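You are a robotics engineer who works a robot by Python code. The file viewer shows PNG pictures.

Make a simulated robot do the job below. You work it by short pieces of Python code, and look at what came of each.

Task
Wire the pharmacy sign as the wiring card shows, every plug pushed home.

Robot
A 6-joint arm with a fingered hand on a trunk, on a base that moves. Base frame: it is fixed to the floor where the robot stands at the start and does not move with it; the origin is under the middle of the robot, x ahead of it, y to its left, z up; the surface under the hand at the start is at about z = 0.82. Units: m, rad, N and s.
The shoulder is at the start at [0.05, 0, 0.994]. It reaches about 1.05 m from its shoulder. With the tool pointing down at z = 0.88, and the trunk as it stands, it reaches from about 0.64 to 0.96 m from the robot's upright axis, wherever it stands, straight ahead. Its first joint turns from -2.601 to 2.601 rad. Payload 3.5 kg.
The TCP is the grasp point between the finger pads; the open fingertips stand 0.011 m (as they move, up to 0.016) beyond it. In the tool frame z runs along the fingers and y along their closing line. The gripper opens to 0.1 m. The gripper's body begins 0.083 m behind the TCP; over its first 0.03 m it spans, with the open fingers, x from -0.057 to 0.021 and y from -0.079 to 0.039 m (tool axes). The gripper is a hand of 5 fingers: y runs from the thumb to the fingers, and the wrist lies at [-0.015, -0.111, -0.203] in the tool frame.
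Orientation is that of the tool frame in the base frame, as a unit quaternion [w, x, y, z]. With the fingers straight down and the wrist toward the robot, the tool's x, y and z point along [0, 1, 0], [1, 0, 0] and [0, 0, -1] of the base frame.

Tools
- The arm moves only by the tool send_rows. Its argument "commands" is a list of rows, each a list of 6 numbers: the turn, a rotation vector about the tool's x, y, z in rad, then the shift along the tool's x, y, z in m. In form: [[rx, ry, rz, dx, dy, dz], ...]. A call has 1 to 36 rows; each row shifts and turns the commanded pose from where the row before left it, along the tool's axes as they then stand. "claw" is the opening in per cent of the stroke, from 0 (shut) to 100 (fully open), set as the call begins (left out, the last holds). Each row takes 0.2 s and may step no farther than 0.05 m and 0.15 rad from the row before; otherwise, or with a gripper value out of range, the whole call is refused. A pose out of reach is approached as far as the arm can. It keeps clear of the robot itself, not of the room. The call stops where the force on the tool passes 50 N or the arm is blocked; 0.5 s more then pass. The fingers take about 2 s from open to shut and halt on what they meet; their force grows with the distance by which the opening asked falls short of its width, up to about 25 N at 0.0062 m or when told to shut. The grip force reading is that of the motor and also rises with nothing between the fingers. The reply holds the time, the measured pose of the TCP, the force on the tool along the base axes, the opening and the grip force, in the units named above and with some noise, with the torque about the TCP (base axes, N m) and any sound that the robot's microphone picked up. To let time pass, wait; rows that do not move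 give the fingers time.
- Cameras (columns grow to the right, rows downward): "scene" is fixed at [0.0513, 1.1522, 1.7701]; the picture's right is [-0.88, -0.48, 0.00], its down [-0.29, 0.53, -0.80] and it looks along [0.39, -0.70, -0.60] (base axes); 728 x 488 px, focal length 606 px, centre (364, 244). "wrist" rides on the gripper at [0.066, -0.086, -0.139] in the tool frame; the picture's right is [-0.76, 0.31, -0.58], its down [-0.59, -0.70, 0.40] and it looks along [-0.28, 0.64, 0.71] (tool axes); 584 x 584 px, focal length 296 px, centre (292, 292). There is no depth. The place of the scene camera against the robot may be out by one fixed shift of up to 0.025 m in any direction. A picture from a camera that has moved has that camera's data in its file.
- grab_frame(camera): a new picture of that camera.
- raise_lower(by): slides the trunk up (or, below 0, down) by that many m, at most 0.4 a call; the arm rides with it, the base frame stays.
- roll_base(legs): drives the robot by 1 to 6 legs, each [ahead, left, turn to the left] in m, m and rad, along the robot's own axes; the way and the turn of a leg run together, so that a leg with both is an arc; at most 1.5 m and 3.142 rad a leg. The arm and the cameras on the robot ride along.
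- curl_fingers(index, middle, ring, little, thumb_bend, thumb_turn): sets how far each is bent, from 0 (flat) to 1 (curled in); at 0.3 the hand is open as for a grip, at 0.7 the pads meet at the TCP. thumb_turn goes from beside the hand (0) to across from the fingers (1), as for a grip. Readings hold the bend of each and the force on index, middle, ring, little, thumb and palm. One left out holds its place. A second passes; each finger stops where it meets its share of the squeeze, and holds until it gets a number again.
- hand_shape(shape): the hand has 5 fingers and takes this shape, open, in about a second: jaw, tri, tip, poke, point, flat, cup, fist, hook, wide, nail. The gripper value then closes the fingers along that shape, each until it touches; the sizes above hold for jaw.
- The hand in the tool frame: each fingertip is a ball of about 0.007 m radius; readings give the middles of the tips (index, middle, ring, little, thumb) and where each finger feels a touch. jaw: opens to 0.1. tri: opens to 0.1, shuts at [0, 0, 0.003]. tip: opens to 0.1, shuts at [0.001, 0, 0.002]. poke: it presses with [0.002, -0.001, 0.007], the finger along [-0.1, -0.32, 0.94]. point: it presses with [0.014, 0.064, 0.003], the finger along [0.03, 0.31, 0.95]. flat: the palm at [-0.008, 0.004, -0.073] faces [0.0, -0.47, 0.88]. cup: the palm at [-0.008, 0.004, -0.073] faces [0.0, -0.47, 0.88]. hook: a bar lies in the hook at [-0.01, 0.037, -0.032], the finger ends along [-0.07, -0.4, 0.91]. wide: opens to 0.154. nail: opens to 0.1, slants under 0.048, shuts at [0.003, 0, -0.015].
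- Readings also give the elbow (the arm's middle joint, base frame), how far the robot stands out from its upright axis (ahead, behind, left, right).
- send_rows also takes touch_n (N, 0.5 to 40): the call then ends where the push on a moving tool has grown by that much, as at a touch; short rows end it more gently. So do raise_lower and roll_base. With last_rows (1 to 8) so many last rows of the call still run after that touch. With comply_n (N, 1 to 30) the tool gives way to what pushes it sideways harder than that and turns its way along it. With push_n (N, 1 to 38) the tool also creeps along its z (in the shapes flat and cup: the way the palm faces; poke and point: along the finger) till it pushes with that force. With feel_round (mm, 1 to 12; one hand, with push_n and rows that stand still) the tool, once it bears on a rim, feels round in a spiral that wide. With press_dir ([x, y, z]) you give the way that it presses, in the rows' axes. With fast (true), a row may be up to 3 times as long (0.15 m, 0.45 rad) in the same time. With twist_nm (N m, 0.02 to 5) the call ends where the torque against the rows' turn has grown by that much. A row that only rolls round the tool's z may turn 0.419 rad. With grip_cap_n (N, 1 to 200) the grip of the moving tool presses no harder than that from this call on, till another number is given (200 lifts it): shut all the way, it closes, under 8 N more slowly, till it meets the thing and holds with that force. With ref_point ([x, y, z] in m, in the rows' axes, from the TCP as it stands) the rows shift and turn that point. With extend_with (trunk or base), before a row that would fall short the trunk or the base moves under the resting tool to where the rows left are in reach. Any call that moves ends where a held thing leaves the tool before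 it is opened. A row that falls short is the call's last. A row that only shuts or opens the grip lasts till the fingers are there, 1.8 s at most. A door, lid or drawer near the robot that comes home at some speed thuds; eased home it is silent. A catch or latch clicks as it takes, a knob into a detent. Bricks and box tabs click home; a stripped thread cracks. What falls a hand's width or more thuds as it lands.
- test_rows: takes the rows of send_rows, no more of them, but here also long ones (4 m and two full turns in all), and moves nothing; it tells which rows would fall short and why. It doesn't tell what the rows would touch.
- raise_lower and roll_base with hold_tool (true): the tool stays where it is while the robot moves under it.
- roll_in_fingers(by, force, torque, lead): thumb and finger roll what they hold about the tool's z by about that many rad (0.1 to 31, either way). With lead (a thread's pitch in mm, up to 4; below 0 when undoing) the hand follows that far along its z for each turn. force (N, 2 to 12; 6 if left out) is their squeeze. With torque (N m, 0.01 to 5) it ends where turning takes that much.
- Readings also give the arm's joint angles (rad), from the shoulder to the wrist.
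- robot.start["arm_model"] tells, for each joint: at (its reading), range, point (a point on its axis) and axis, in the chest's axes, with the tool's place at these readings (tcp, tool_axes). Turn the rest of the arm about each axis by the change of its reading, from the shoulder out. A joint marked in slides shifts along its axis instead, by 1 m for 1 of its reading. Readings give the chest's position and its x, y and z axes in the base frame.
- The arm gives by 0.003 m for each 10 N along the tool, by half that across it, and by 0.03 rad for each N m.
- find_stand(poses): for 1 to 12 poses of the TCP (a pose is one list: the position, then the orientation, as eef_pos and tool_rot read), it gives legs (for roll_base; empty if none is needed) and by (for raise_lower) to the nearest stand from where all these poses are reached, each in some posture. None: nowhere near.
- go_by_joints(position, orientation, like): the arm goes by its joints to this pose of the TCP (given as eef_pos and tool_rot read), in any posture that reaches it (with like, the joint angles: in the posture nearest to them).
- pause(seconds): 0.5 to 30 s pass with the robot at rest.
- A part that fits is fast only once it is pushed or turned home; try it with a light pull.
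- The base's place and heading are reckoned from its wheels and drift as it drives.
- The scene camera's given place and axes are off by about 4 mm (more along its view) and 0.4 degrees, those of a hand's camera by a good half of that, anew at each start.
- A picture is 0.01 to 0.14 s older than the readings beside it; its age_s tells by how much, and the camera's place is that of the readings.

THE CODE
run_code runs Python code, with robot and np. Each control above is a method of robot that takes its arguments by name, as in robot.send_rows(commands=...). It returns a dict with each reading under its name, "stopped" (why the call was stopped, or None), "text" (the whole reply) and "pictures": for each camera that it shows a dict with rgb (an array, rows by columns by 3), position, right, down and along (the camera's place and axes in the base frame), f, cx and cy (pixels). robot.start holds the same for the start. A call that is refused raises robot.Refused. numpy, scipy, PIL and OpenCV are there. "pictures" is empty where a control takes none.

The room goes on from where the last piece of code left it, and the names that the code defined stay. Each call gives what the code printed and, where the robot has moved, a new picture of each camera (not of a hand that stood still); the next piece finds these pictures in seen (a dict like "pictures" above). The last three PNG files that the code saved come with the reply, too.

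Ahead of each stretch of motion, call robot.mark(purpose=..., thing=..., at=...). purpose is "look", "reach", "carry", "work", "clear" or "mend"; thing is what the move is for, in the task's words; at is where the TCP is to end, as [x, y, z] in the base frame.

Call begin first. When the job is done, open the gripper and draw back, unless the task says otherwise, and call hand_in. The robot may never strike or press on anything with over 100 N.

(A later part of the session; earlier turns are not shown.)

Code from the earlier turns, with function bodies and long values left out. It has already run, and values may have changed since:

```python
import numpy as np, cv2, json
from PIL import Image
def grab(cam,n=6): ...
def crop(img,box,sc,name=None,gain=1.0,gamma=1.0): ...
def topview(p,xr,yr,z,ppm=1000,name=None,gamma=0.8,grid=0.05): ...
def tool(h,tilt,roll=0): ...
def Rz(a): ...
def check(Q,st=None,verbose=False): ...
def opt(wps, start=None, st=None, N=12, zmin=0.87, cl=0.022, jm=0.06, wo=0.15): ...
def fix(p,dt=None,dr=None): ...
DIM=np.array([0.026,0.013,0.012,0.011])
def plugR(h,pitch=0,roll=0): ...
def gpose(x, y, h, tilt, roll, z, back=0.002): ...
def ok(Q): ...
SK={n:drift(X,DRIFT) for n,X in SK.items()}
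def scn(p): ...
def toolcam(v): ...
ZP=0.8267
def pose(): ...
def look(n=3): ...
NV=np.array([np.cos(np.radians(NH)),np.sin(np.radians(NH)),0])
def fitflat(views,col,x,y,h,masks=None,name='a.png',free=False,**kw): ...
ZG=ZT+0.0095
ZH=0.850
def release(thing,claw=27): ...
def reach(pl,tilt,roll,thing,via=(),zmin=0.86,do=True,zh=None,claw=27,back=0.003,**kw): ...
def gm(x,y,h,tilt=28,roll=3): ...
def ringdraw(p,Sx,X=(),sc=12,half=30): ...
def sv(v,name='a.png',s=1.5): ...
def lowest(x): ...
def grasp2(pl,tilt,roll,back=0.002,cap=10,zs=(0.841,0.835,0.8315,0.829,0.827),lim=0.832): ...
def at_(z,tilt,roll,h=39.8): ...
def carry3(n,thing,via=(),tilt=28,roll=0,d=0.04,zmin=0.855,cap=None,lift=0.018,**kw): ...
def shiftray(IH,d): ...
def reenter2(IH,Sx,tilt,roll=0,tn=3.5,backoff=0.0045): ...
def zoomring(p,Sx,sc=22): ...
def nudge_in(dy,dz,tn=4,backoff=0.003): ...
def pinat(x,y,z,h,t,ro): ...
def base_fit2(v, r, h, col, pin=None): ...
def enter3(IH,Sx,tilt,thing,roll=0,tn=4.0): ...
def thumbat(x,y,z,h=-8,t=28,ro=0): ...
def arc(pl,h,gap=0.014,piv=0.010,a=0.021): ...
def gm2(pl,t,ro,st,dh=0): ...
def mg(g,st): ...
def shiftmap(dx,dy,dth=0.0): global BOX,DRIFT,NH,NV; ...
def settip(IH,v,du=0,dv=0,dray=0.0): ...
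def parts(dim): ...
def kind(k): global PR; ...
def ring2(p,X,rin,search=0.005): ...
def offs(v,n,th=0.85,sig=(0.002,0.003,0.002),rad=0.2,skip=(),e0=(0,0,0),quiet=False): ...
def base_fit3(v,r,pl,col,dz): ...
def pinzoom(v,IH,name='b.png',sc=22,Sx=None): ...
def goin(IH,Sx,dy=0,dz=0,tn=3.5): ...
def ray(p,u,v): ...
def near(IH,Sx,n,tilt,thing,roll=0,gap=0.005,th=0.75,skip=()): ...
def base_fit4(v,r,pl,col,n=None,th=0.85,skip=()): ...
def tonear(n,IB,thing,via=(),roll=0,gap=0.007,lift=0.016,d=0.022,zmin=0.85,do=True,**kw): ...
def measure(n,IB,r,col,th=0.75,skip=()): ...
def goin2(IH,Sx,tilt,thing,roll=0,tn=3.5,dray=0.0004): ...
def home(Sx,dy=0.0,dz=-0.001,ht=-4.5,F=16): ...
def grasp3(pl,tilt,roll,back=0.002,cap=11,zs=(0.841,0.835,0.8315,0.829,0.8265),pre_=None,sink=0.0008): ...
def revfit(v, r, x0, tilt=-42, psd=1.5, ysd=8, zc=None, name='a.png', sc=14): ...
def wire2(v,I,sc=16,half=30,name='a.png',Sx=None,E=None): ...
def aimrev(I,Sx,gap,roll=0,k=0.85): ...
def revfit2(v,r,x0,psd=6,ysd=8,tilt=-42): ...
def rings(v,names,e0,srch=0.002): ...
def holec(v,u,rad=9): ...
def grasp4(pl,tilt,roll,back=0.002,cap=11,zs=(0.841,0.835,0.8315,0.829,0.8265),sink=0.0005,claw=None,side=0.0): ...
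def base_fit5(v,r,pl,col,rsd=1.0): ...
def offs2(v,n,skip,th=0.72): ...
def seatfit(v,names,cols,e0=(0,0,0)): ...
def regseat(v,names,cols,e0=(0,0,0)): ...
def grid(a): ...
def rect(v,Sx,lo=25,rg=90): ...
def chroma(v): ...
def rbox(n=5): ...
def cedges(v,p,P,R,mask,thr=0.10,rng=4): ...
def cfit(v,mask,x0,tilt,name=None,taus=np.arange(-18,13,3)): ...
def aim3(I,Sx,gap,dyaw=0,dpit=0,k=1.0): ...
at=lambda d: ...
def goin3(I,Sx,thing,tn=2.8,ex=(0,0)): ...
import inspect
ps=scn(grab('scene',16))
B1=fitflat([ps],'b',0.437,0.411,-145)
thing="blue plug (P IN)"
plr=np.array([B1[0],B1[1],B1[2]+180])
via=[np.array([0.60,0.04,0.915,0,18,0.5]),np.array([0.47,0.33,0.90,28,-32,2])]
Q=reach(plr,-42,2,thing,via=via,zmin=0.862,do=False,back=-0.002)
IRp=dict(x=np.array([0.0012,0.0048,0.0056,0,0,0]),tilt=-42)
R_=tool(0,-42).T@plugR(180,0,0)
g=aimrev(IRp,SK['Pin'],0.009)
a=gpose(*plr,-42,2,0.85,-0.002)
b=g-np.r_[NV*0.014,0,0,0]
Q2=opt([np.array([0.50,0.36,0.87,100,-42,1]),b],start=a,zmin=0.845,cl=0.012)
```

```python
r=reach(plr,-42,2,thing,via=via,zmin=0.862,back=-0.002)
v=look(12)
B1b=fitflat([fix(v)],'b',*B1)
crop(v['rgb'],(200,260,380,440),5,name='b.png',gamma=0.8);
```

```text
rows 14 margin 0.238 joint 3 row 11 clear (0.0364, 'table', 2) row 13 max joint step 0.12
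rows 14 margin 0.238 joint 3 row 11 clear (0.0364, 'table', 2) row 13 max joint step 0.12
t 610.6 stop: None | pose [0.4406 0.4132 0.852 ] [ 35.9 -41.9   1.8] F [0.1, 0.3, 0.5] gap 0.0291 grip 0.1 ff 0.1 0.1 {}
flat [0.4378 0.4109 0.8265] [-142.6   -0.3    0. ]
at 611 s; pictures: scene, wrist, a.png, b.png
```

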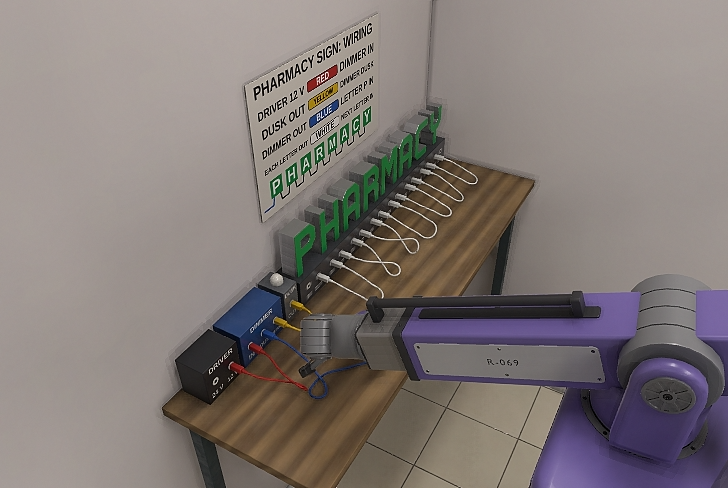

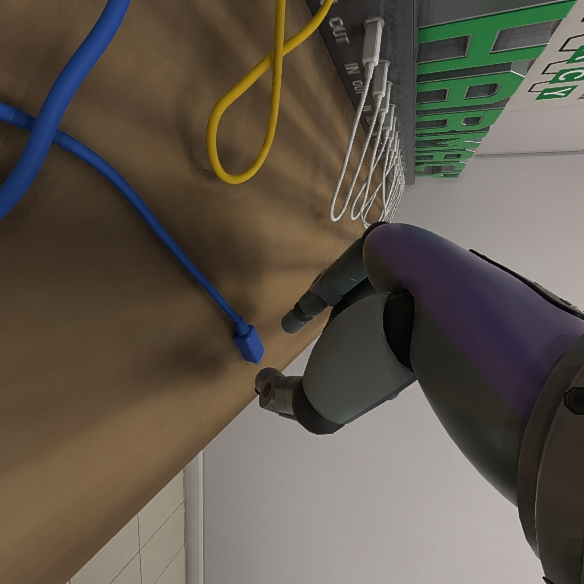

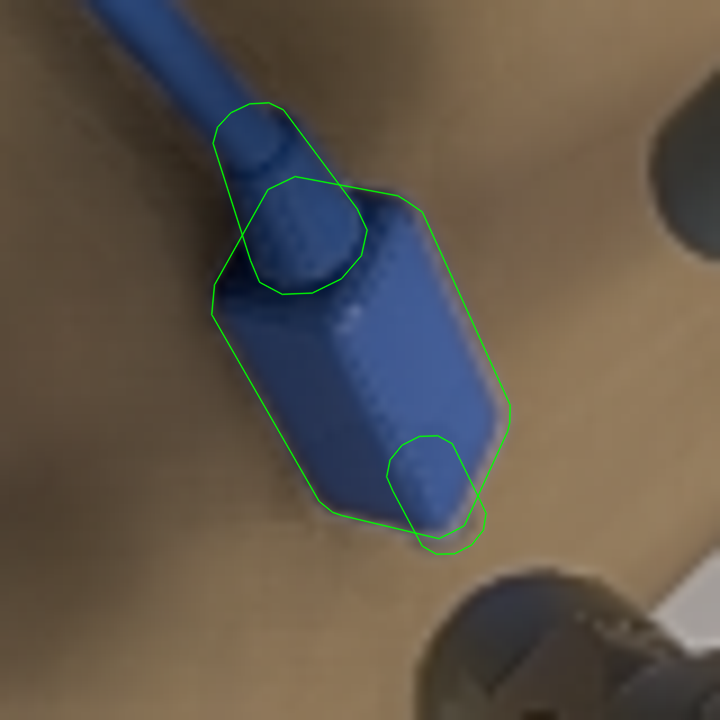

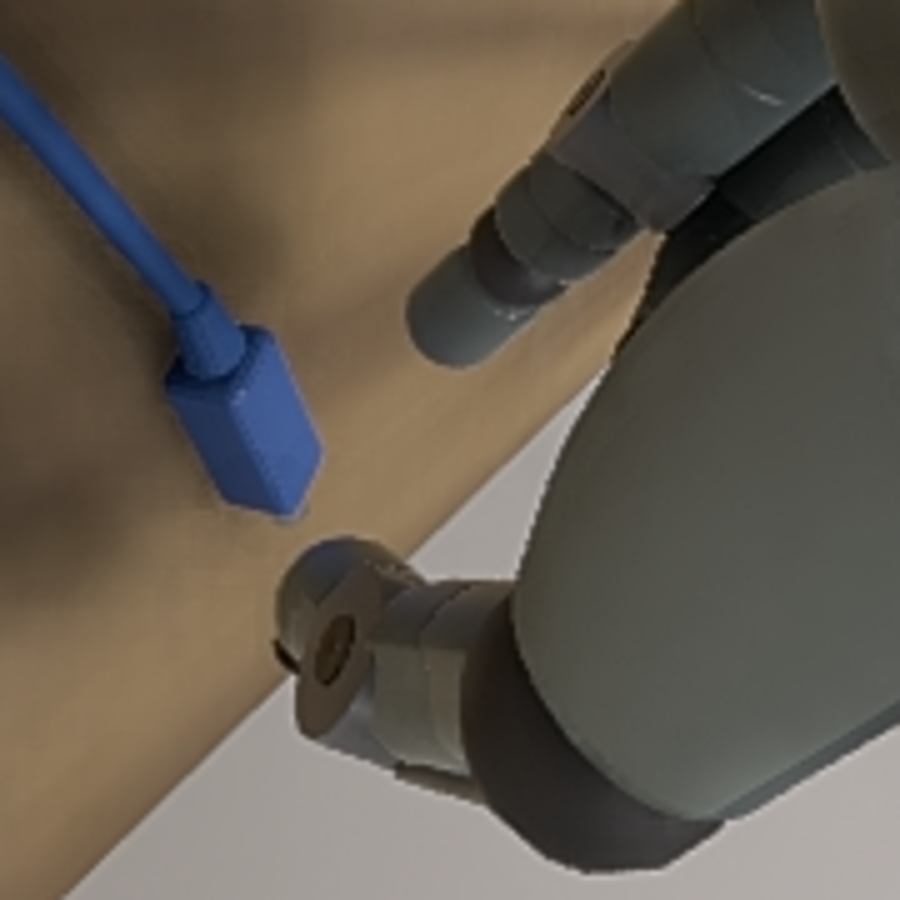

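```python
p=fix(v);print(p['position'])
for uv,w in (((60,100),27),((100,40),25),((20,180),29),((45,130),27)):
    d=ray(p,np.array(uv,float)) if False else None
    dd=p['along']+(uv[0]-p['cx'])/p['f']*p['right']+(uv[1]-p['cy'])/p['f']*p['down']
    z=0.0045*p['f']/w*1.15
    X=p['position']+dd*z;print(uv,np.round(X,3),np.linalg.norm(X-p['position']),np.linalg.norm(X-p['position']+[0,0,0.02]))
B1c=fitflat([fix(v),ps],'b',*B1b)
```

```text
[0.5069 0.5654 0.9148]
(60, 100) [0.53  0.525 0.849] 0.08089298194820249 0.0655769110825126
(100, 40) [0.544 0.516 0.85 ] 0.08970685754171759 0.07641467463481749
(20, 180) [0.514 0.533 0.848] 0.07442950947177845 0.05729815226422284
(45, 130) [0.524 0.527 0.847] 0.08010921287096485 0.06399490095759046
flat [0.4377 0.4106 0.8263] [-142.8   -0.3    0. ]
at 611 s; pictures: a.png
```

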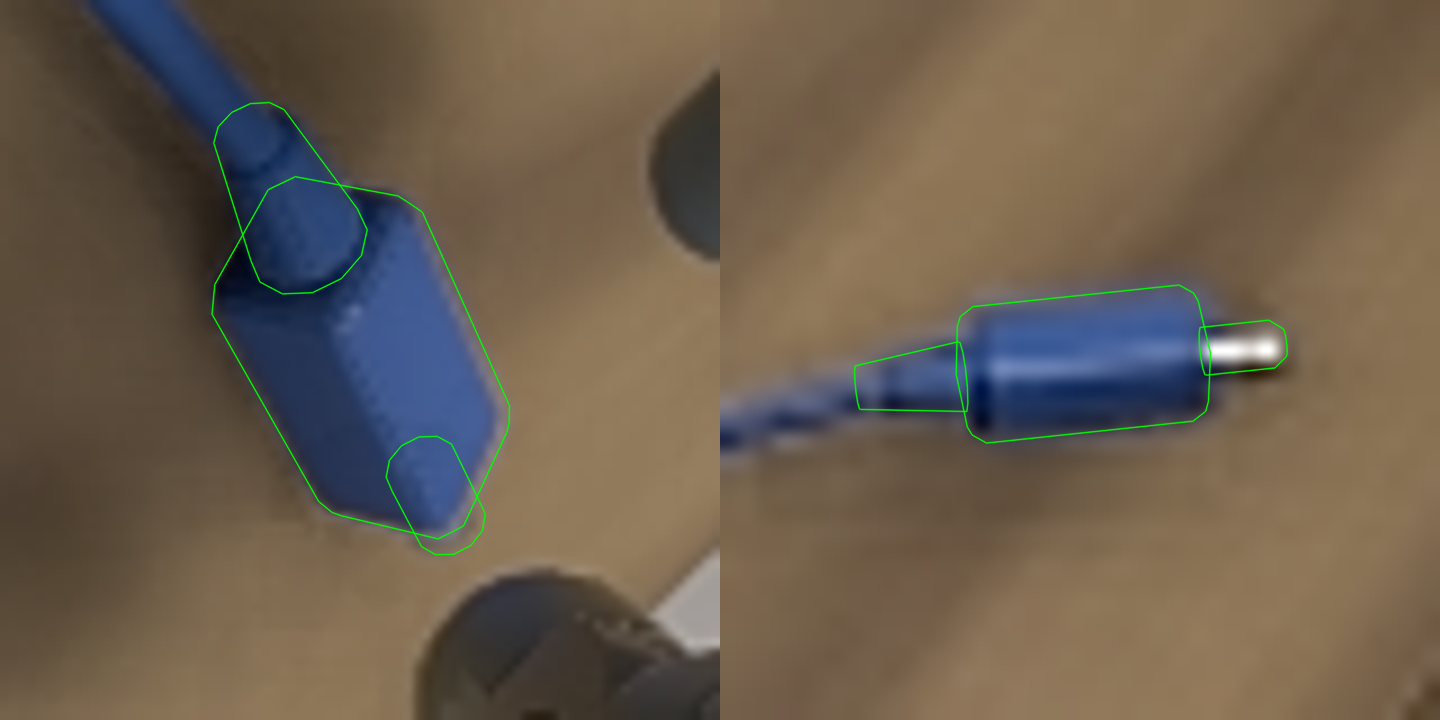

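```python
plr=np.array([B1c[0],B1c[1],B1c[2]+180])
r,vg=grasp4(plr,-42,2,back=-0.002,sink=0.0003)
v=look(16)
Pt,Rt=pose();c0=Rt.T@(np.array([B1c[0],B1c[1],ZP])-Pt);print(c0*1000)
IR=revfit(v,r,np.r_[c0,0,0,0],zc=ZP+0.0003)
wire2(v,IR,name='b.png');
```

```text
rows 5 margin 0.272 joint 3 row 0 clear (0.0129, 'table', 2) row 4 max joint step 0.01
t 612.5 stop: stopped in row 5: the force on the tool changed by as much as was asked; the commanded pose now lies on the row's line, as far along as the tool got | pose [0.4373 0.4124 0.8316] [ 36.9 -41.9   1.7] F [0.1, 0.0, -0.3] gap 0.027 grip 8.5 ff 1.9 1.9 {}
tips [0.8295 0.831 ]
t 613.6 stop: None | pose [0.4376 0.413  0.8308] [ 36.9 -41.9   1.7] F [-0.3, 0.0, 0.3] gap 0.0118 grip 5.2 ff 2.9 3.0 {}
[[0.0014, 0.0073, 0.0039], None, None, None, [0.0008, -0.0049, 0.0023]] [0.0013, 0.0124, 0.0029] [0.0011, -0.0106, 0.0022]
[1.9837 1.7161 5.3706]
c [0.  1.6 7.2] ypr [-5.4  0.5 -4.8] tip [-17.3  -0.6  22.6] 48 world z 0.8254
at 614 s; pictures: scene, wrist, a.png, b.png
```

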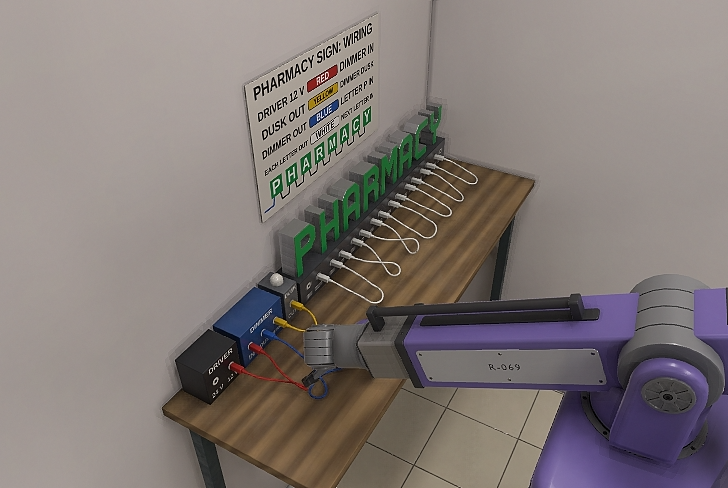

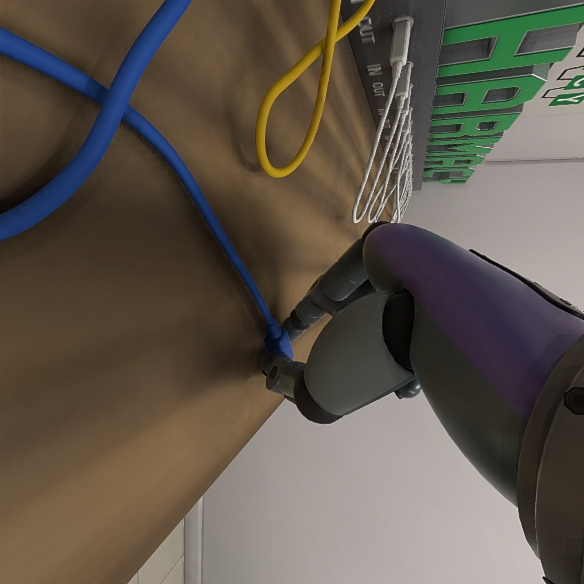

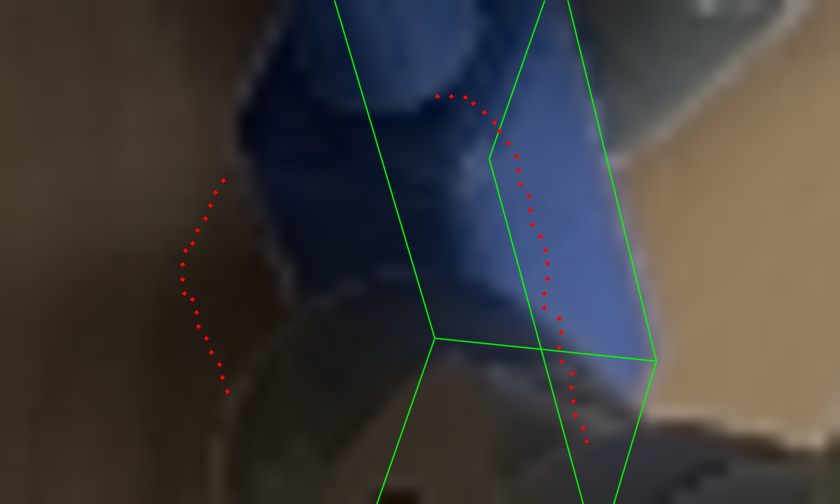

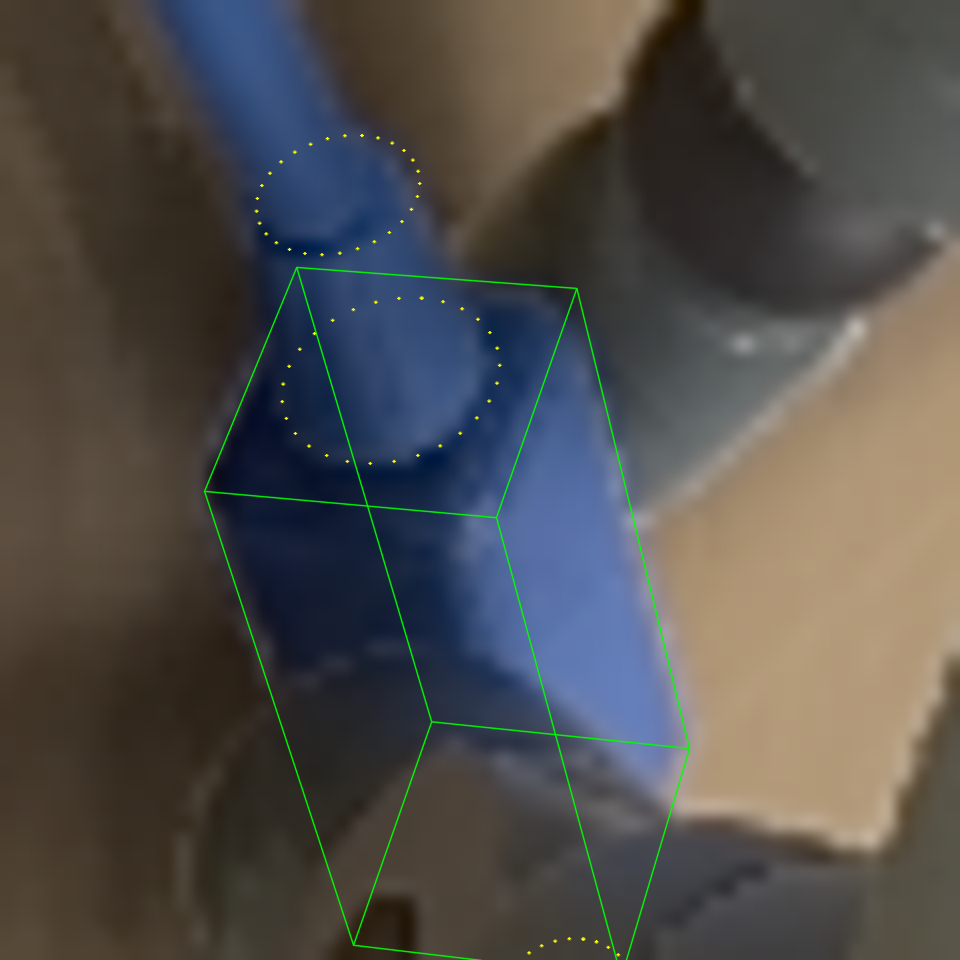

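```python
from scipy.ndimage import gaussian_filter, binary_dilation, binary_erosion
def rend(p,P,R,box,ss=3,rr=0.0010,cordn=0.004,dim=None):
    dim=DIM if dim is None else dim
    us=box[0]+(np.arange((box[2]-box[0])*ss)+0.5)/ss;vs=box[1]+(np.arange((box[3]-box[1])*ss)+0.5)/ss
    U,V=np.meshgrid(us,vs);D=p['along']+((U-p['cx'])/p['f'])[...,None]*p['right']+((V-p['cy'])/p['f'])[...,None]*p['down'];D/=np.linalg.norm(D,axis=-1,keepdims=True)
    D=(D@R).reshape(-1,3);O=R.T@(p['position']-P);hb=np.array(dim[:3])/2-rr
    def sd(X):
        q=np.abs(X)-hb;b=np.linalg.norm(np.maximum(q,0),axis=1)+np.minimum(q.max(1),0)-rr
        rho=np.hypot(X[:,1],X[:,2]);s=-X[:,0]-dim[0]/2
        bo=np.maximum((rho-(0.0040-0.0011*s/0.0095))*0.99,np.maximum(-s-0.001,s-0.0095))
        co=np.maximum(rho-0.0021,np.maximum(-s,s-0.0095-0.03))
        return np.stack([b,bo,co],1)
    t=np.full(len(D),np.linalg.norm(O)-0.06);mn=np.full(len(D),1.0);tm=t.copy();act=np.arange(len(D))
    for i in range(48):
        d=sd(O+D[act]*t[act,None]).min(1);u=d<mn[act];mn[act[u]]=d[u];tm[act[u]]=t[act[u]];t[act]+=np.maximum(d,0.00008)
        act=act[(d>1e-5)&(t[act]<np.linalg.norm(O)+0.03)]
    X=O+D*tm[:,None];S=sd(X);k=S.argmin(1);e=1e-5
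    N=np.stack([sd(X+e*np.eye(3)[j]).min(1)-S.min(1) for j in range(3)],1);N/=np.linalg.norm(N,axis=1,keepdims=True)+1e-12
    al=(mn<5e-5).astype(float);sh=U.shape
    return al.reshape(sh),k.reshape(sh),N.reshape(sh+(3,)),X.reshape(sh+(3,))
def shadefit(v,mask,x0,RR,box,sig,prior=None,ss=3,name='a.png',sc=14,iters=2,rr=0.001,dim=None,p=None):
    p=p or toolcam(v);I=np.asarray(v['rgb'],float)[box[1]:box[3],box[0]:box[2]];M0=~mask[box[1]:box[3],box[0]:box[2]]
    dn=lambda a:cv2.resize(gaussian_filter(a,0.35*ss),(I.shape[1],I.shape[0]),interpolation=cv2.INTER_AREA)
    x=np.array(x0,float);steps=np.array([0.0003]*3+[1.2]*3)
    for it in range(iters):
        al,k,N,X=rend(p,x[:3],RR(x[3:]),box,ss,rr,dim=dim);A=dn(al);out=(~binary_dilation(A>0.2,iterations=2))&M0
        bg=np.stack([gaussian_filter(I[...,c]*out,1.3)/(gaussian_filter(out*1.0,1.3)+1e-9) for c in range(3)],-1)
        far=dn(al*((-X[...,0]-DIM[0]/2)>0.0135))>0.05
        M=M0&binary_dilation(A>0.2,iterations=3)&~binary_dilation(far,iterations=2)&(gaussian_filter(out*1.0,1.3)+A>0.002)
        def model(y):
            al,k,N,X=rend(p,y[:3],RR(y[3:]),box,ss,rr,dim=dim);Bs=[]
            for j in range(3):
                for s in (1,-1):
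                    w=al*(k==0)*np.maximum(0,s*N[...,j])**2
                    if w.sum()>40: Bs+=[w]+([w*X[...,0]*100] if j else [])
            for kk in (1,2):
                w=al*(k==kk);Bs+=[w,w*N[...,1],w*N[...,2]]+([w*N[...,0]] if kk==1 else [])
            Bm=np.stack([dn(b) for b in Bs],-1);A=dn(al);T=I-(1-A)[...,None]*bg
            Z=Bm[M];co=np.linalg.solve(Z.T@Z+1e-3*np.eye(Z.shape[1]),Z.T@T[M]);return Bm@co+(1-A)[...,None]*bg
        def res(y):
            d=(model(y)-I)[M];d=np.c_[d.mean(1)*0.7,(d[:,2]-d[:,0])]/8;d=d/np.sqrt(1+(d/1.5)**2)**0.5
            return np.r_[d.ravel()*0.45,(y-x0)/sig,[] if prior is None else prior(y)]
        for n in range(4):
            f0=res(x);J=np.stack([(res(x+np.eye(6)[j]*steps[j])-res(x-np.eye(6)[j]*steps[j]))/2 for j in range(6)],1)
            dx=-np.linalg.solve(J.T@J,J.T@f0);x=x+np.clip(dx*1.2,-3,3)*steps
            if np.abs(dx).max()<0.08: break
    C=np.linalg.inv(J.T@J)*np.outer(steps,steps);R=RR(x[3:]);tp=x[:3]+R[:,0]*(DIM[0]/2+DIM[3])
    print('c',np.round(x[:3]*1000,1),'ypr',np.round(x[3:],1),'tip',np.round(tp*1000,1),'sd',np.round(np.sqrt(np.diag(C))*[1000,1000,1000,1,1,1],1),'cost',round(float(f0@f0),1))
    if name:
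        mo=np.where(M[...,None],model(x),I*0.5);im=np.hstack([I,mo,128+3*(mo-I)*M[...,None]]);im=(255*np.clip(im/255*1.2,0,1)**0.7).astype(np.uint8)
        Image.fromarray(cv2.resize(im,None,fx=sc*0.7,fy=sc*0.7,interpolation=cv2.INTER_CUBIC)).save(name)
    return dict(x=x,R=R,tip=tp)
def revmask(v,r):
    m=np.zeros((584,584),np.uint8)
    cv2.fillPoly(m,[np.array([[261,362],[265,353],[271,349],[278,349],[286,353],[292,358],[310,358],[310,400],[255,400]],np.int32)],1)
    return m>0
RRrev=lambda a:tool(0,-42).T@plugR(180+a[0],a[1],a[2])
import time;t0=time.time()
box=(255,312,302,366)
x0=np.r_[c0,0,0,0]
IRs=shadefit(v,revmask(v,r),x0,RRrev,box,np.array([0.002]*3+[8,4,10]));IRs['tilt']=-42
print(time.time()-t0);wire2(v,IRs,name='b.png');
Pt,Rt=pose();print('world',Pt+Rt@IRs['x'][:3],Rt@IRs['R'][:,0])
```

```text
c [0.2 2.7 9. ] ypr [-3.2 -1.2  5.2] tip [-16.8   1.4  24.9] sd [0.1 0.2 0.2 0.5 0.3 0.8] cost 162.0
6.791349649429321
world [0.4352 0.4076 0.8252] [-0.8315 -0.5553 -0.0144]
at 614 s; pictures: a.png, b.png
```

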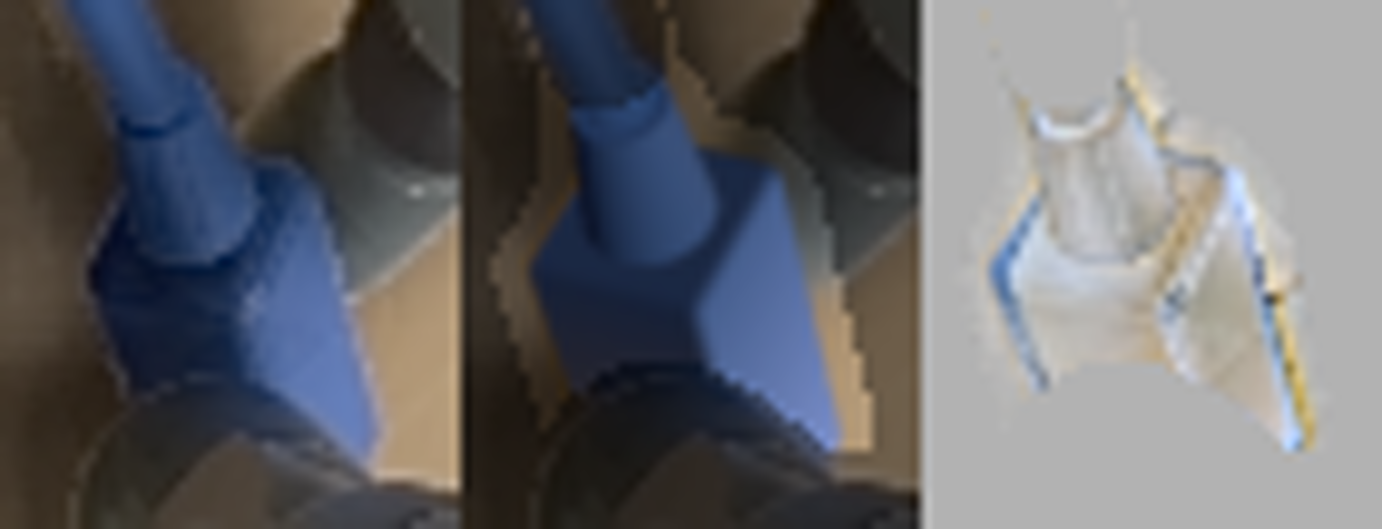

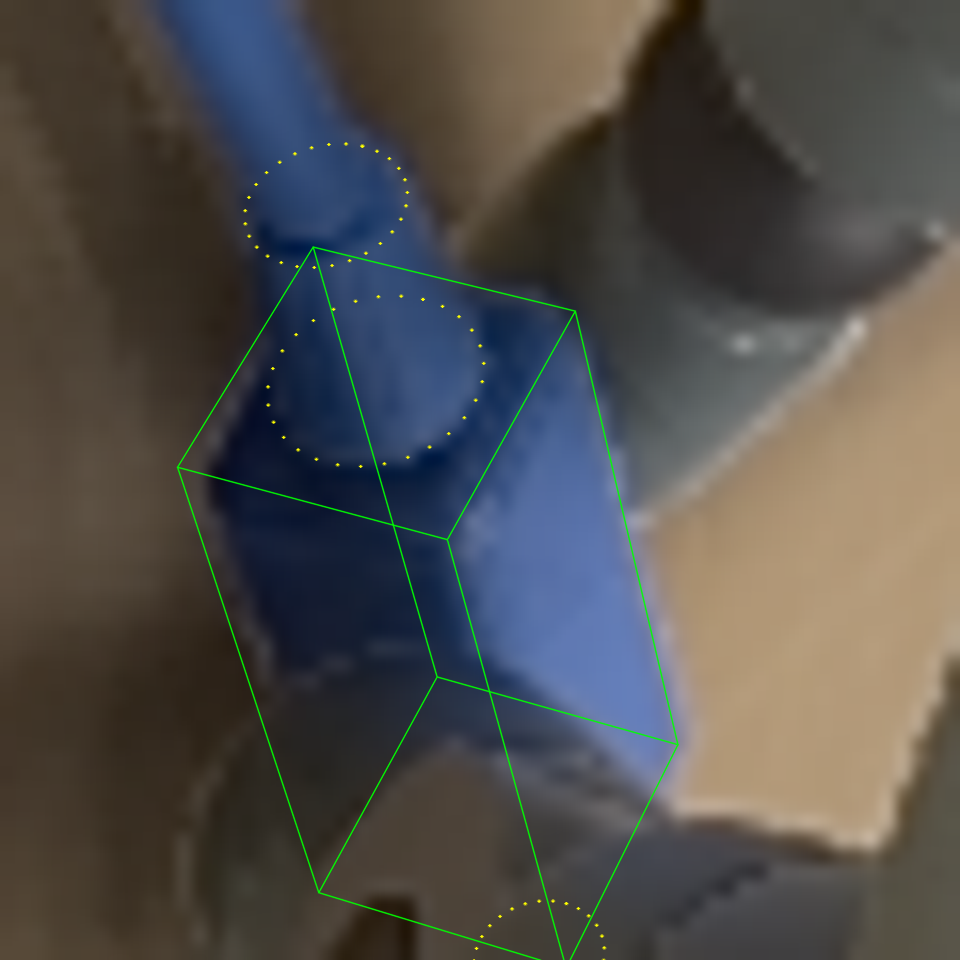

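```python
def rend(p,P,R,box,ss=3,sh=None):
    L,W,rr,r1,r2,bl,rc=sh
    us=box[0]+(np.arange((box[2]-box[0])*ss)+0.5)/ss;vs=box[1]+(np.arange((box[3]-box[1])*ss)+0.5)/ss
    U,V=np.meshgrid(us,vs);D=p['along']+((U-p['cx'])/p['f'])[...,None]*p['right']+((V-p['cy'])/p['f'])[...,None]*p['down'];D/=np.linalg.norm(D,axis=-1,keepdims=True)
    D=(D@R).reshape(-1,3);O=R.T@(p['position']-P);hb=np.array([L,W,W])/2-rr
    def sd(X):
        q=np.abs(X)-hb;b=np.linalg.norm(np.maximum(q,0),axis=1)+np.minimum(q.max(1),0)-rr
        rho=np.hypot(X[:,1],X[:,2]);s=-X[:,0]-L/2
        bo=np.maximum((rho-(r1+(r2-r1)*s/bl))*0.99,np.maximum(-s-0.001,s-bl))
        co=np.maximum(rho-rc,np.maximum(-s,s-bl-0.03))
        return np.stack([b,bo,co],1)
    n0=np.linalg.norm(O);t=np.full(len(D),n0-0.055);mn=np.full(len(D),1.0);tm=t.copy();act=np.arange(len(D))
    for i in range(70):
        d=sd(O+D[act]*t[act,None]).min(1);u=d<mn[act];mn[act[u]]=d[u];tm[act[u]]=t[act[u]];t[act]+=np.maximum(d,0.00015)
        act=act[(d>1e-5)&(t[act]<n0+0.025)]
        if not len(act): break
    X=O+D*tm[:,None];S=sd(X);k=S.argmin(1);e=1e-5
    N=np.stack([sd(X+e*np.eye(3)[j]).min(1)-S.min(1) for j in range(3)],1);N/=np.linalg.norm(N,axis=1,keepdims=True)+1e-12
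    al=(mn<2e-5).astype(float);s_=U.shape
    return al.reshape(s_),k.reshape(s_),N.reshape(s_+(3,)),X.reshape(s_+(3,))
SH0=np.array([0.0278,0.012,0.0012,0.004,0.0029,0.0100,0.0021])
def shadefit(v,mask,x0,RR,box,sig,prior=None,ss=3,name='a.png',sc=14,iters=2,sh=SH0,shsig=None,p=None,xs=None,cs=(0,0)):
    p=p or toolcam(v);I=np.asarray(v['rgb'],float)[box[1]:box[3],box[0]:box[2]];M0=~mask[box[1]:box[3],box[0]:box[2]]
    YC=np.array([[0.3,0.59,0.11],[-1,0,1.0]]);I=I@YC.T;Hh,Ww=I.shape[:2]
    def dn(a,c=0):
        if c==0:
            b=cv2.resize(gaussian_filter(a,0.45*ss),(Ww,Hh),interpolation=cv2.INTER_AREA);return b+0.7*(b-gaussian_filter(b,1.0))
        return cv2.resize(gaussian_filter(a,0.75*ss),(Ww,Hh),interpolation=cv2.INTER_AREA)
    z0=np.r_[x0,sh];z=z0.copy()
    if xs is not None: z[:6]=xs
    steps=np.r_[[0.0003]*3+[1.2]*3,[0.0002]*7];nf=6 if shsig is None else 13;sg=np.r_[sig,[1]*7 if shsig is None else shsig]
    for it in range(iters):
        al,k,N,X=rend(p,z[:3],RR(z[3:6]),box,ss,z[6:]);A=dn(al,1);out=(~binary_dilation(A>0.3,iterations=2))&M0
        bg=np.stack([gaussian_filter(I[...,c]*out,1.2)/(gaussian_filter(out*1.0,1.2)+1e-9) for c in range(2)],-1)
        far=dn(al*((-X[...,0]-z[6]/2)>0.016),1)>0.1
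        M=M0&binary_dilation(A>0.3,iterations=3)&~binary_dilation(far,iterations=1)
        def model(y):
            al,k,N,X=rend(p,y[:3],RR(y[3:6]),box,ss,y[6:]);Bs=[]
            for j,s in ((0,-1),(1,1),(1,-1),(2,1),(2,-1)):
                w=al*(k==0)*np.maximum(0,s*N[...,j])**2
                if w.sum()>60: Bs+=[w,w*X[...,2 if j<2 else 1]*150]+([w*X[...,0]*100] if j else [w*X[...,1]*150])
            for kk in (1,2):
                w=al*(k==kk);Bs+=[w,w*N[...,1],w*N[...,2]]+([w*N[...,0]] if kk==1 else [])
            o=[]
            for c in range(2):
                Bm=np.stack([dn(b,c) for b in Bs],-1);A=dn(al,c);T=I[...,c]-(1-A)*bg[...,c]
                Z=Bm[M];co=np.linalg.solve(Z.T@Z+1e-3*np.eye(Z.shape[1]),Z.T@T[M]);o.append(Bm@co+(1-A)*bg[...,c])
            return np.stack(o,-1)
        def res(y):
            d=(model(y)-I)[M]/[5,7];d=d/(1+(d/1.5)**2)**0.25
            return np.r_[d.ravel()*0.45,(y-z0)/sg,[] if prior is None else prior(y[:6])]
        for n in range(4):
            f0=res(z);J=np.stack([(res(z+np.eye(13)[j]*steps[j])-res(z-np.eye(13)[j]*steps[j]))/2 for j in range(nf)],1)
            dx=-np.linalg.solve(J.T@J,J.T@f0);z[:nf]+=np.clip(dx*1.2,-3,3)*steps[:nf]
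            if np.abs(dx).max()<0.08: break
    C=np.linalg.inv(J.T@J)*np.outer(steps[:nf],steps[:nf]);x=z[:6];R=RR(x[3:]);tp=x[:3]+R[:,0]*(DIM[0]/2+DIM[3])
    print('c',np.round(x[:3]*1000,1),'ypr',np.round(x[3:],1),'tip',np.round(tp*1000,1),'sd',np.round(np.sqrt(np.diag(C))[:6]*[1000,1000,1000,1,1,1],1),'cost',round(float(f0@f0),1),'shape',np.round(z[6:]*1000,1))
    if name:
        mo=np.where(M[...,None],model(z),I);df=(mo-I)
        im=np.vstack([np.hstack([I[...,0]*1.8,mo[...,0]*1.8,128+5*df[...,0]]),np.hstack([100+1.4*I[...,1],100+1.4*mo[...,1],128+4*df[...,1]])])
        Image.fromarray(cv2.resize(np.clip(im,0,255).astype(np.uint8),None,fx=sc*0.65,fy=sc*0.65,interpolation=cv2.INTER_CUBIC)).save(name)
    return dict(x=x,R=R,tip=tp,sh=z[6:],tilt=-42,cost=float(f0@f0))
crop(vg['rgb'],(245,300,315,385),10,name='b.png',gamma=0.7,gain=1.2)
mg=np.zeros((584,584),bool);mg[366:,:]=True
pg=fix(vg)
IG=shadefit(vg,mg,np.r_[B1c[0],B1c[1],ZP,B1c[2],0,0],lambda a:plugR(*a),(250,312,300,372),np.array([0.002,0.002,0.001,4,0.5,0.5]),p=pg,shsig=np.array([0.0004,0.0002,0.0006,0.0004,0.0004,0.001,0.0003]))
```

```text
c [436.5 409.3 826.4] ypr [-143.8   -0.2    0. ] tip [417.7 395.6 826.3] sd [0.2 0.4 0.2 0.5 0.3 0.5] cost 498.7 shape [27.8 12.1  3.3  3.8  3.  10.5  2.5]
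at 614 s; pictures: b.png, a.png
```

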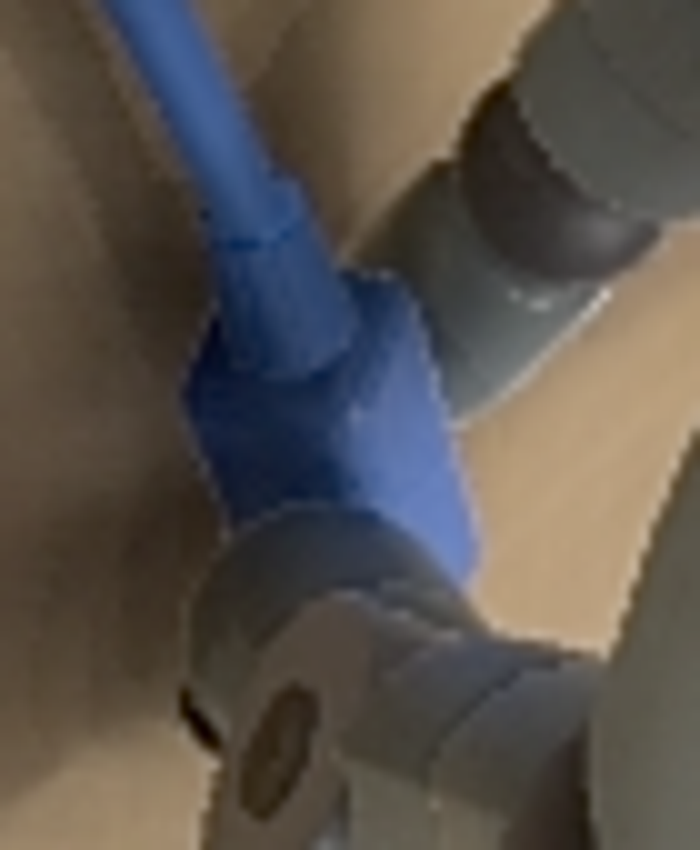

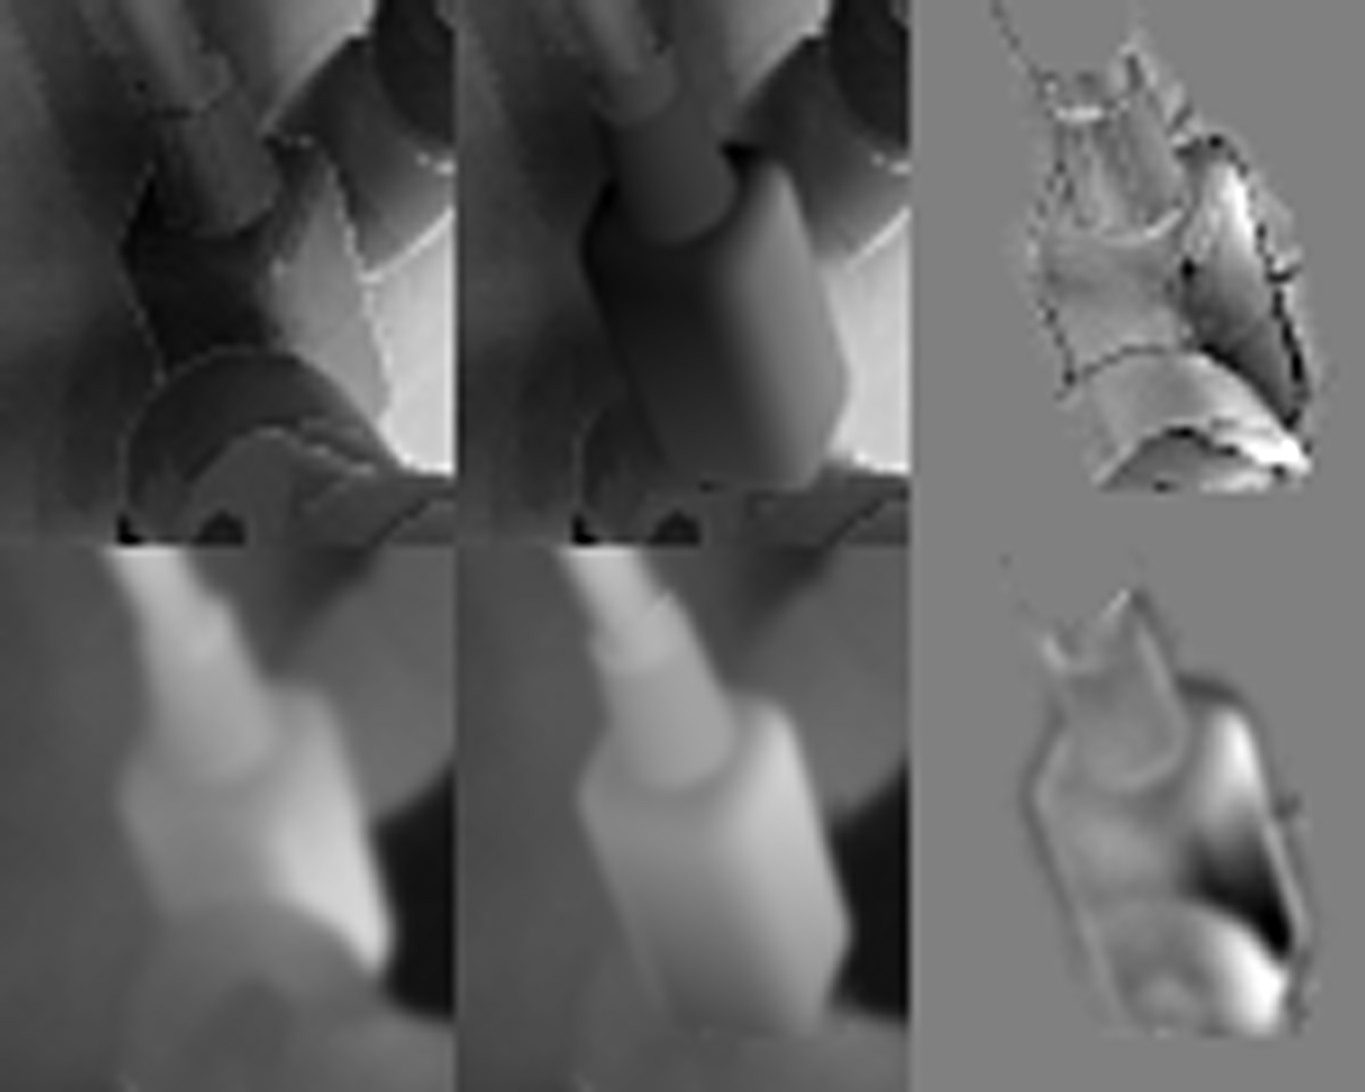

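```python
CB=1.1
def _patch():
    global shadefit
    s=inspect.getsource(shadefit).replace("0.75*ss","CB*ss").replace("d=(model(y)-I)[M]/[5,7]","d=(model(y)-I)[M]/[7,4]")
    exec(s,globals())
_patch()
def polymask(pts):
    m=np.zeros((584,584),np.uint8);cv2.fillPoly(m,[np.array(pts,np.int32)],1);return m>0
mg=polymask([[260,362],[265,353],[270,349],[276,348],[283,350],[290,356],[294,360],[310,361],[310,400],[255,400]])
IG=shadefit(vg,mg,np.r_[B1c[0],B1c[1],ZP,B1c[2],0,0],lambda a:plugR(*a),(250,312,300,372),np.array([0.002,0.002,0.001,4,0.5,0.5]),p=pg,shsig=np.array([0.0004,0.0002,0.0004,0.0004,0.0004,0.001,0.0003]))
```

```text
c [436.7 409.9 826.1] ypr [-144.9   -0.7    0.3] tip [417.7 396.5 825.8] sd [0.2 0.5 0.3 0.5 0.3 0.5] cost 132.8 shape [27.6 11.9  2.3  3.8  2.8 10.   2.3]
at 614 s; pictures: a.png
```

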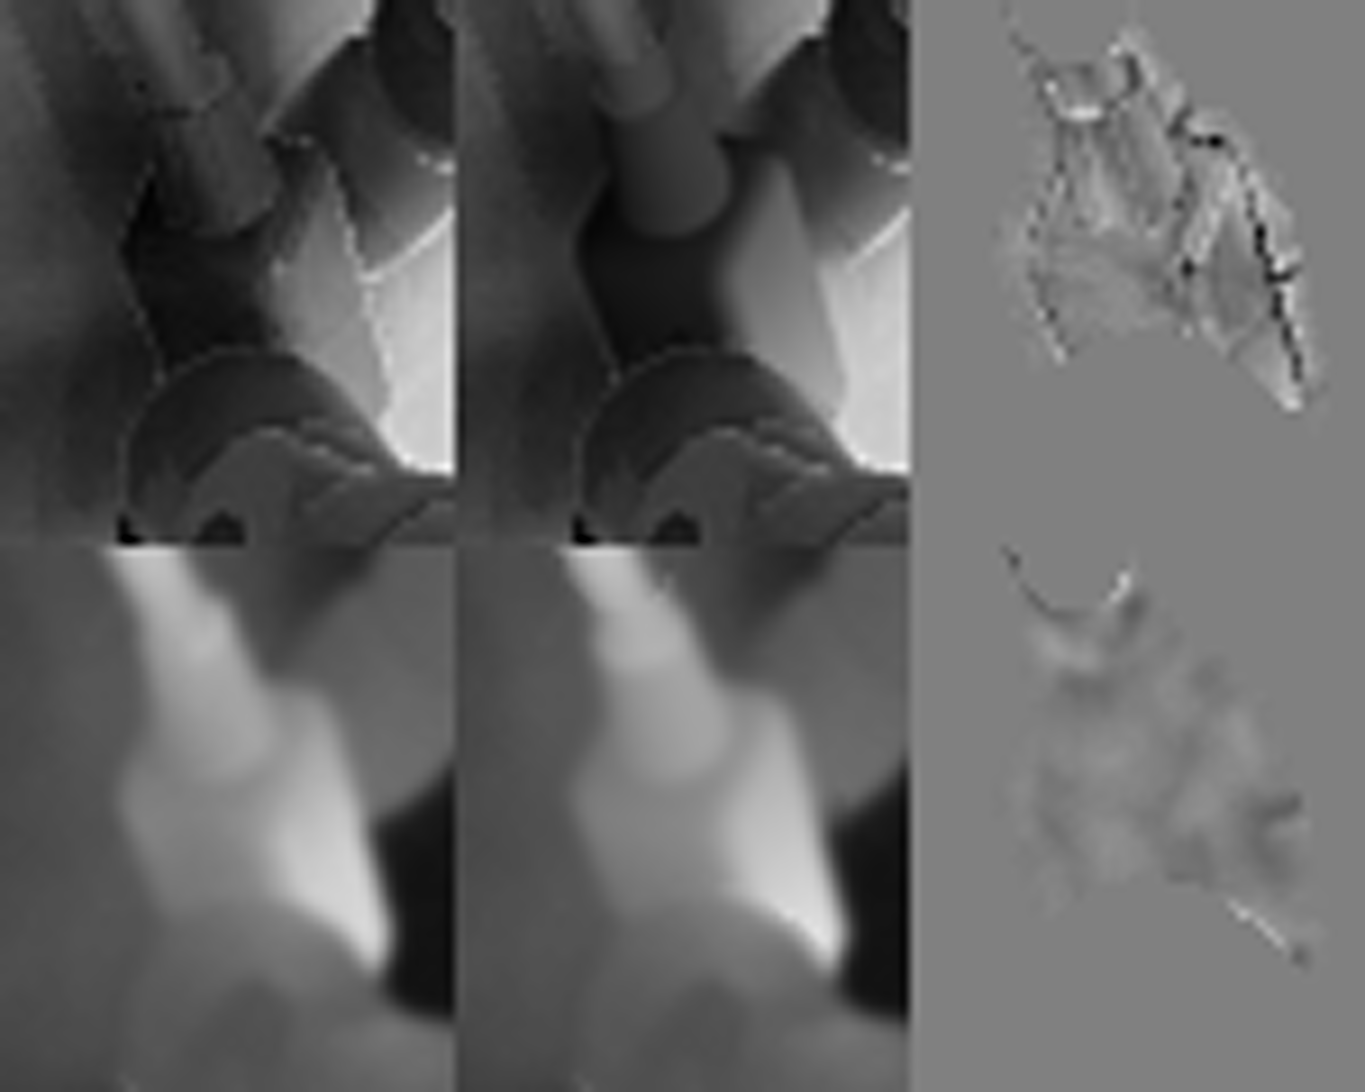

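```python
SHB=IG['sh'].copy()
def revprior(r,sd=0.0005):
    ym=(r['fingertips'][0][1]+r['fingertips'][4][1])/2+0.0007
    return lambda y:[(y[1]-ym)/sd]
IRs=shadefit(v,revmask(v,r),np.r_[c0,0,0,0],RRrev,box,np.array([0.002]*3+[8,4,10]),prior=revprior(r),sh=SHB)
wire2(v,IRs,name='b.png');
Pt,Rt=pose();print('world',Pt+Rt@IRs['x'][:3],Rt@IRs['R'][:,0],r['fingertips'][0],r['fingertips'][4],r['touch'])
pv=fix(v);print(pv['position']+ (np.array([pv['right'],pv['down'],pv['along']]).T@np.array([toolcam(v)['right'],toolcam(v)['down'],toolcam(v)['along']]))@(IRs['x'][:3]-toolcam(v)['position']))
```

```text
c [1.5 1.1 5.7] ypr [-1.4 -1.2  5.3] tip [-15.5   0.6  21.6] sd [0.2 0.2 0.4 0.4 0.3 0.9] cost 106.4 shape [27.6 11.9  2.3  3.8  2.8 10.   2.3]
world [0.4368 0.4107 0.8268] [-0.8129 -0.5822 -0.0163] [0.0013, 0.0124, 0.0029] [0.0011, -0.0106, 0.0022] [[0.0014, 0.0073, 0.0039], None, None, None, [0.0008, -0.0049, 0.0023]]
[0.4368 0.4107 0.8268]
at 614 s; pictures: a.png, b.png
```

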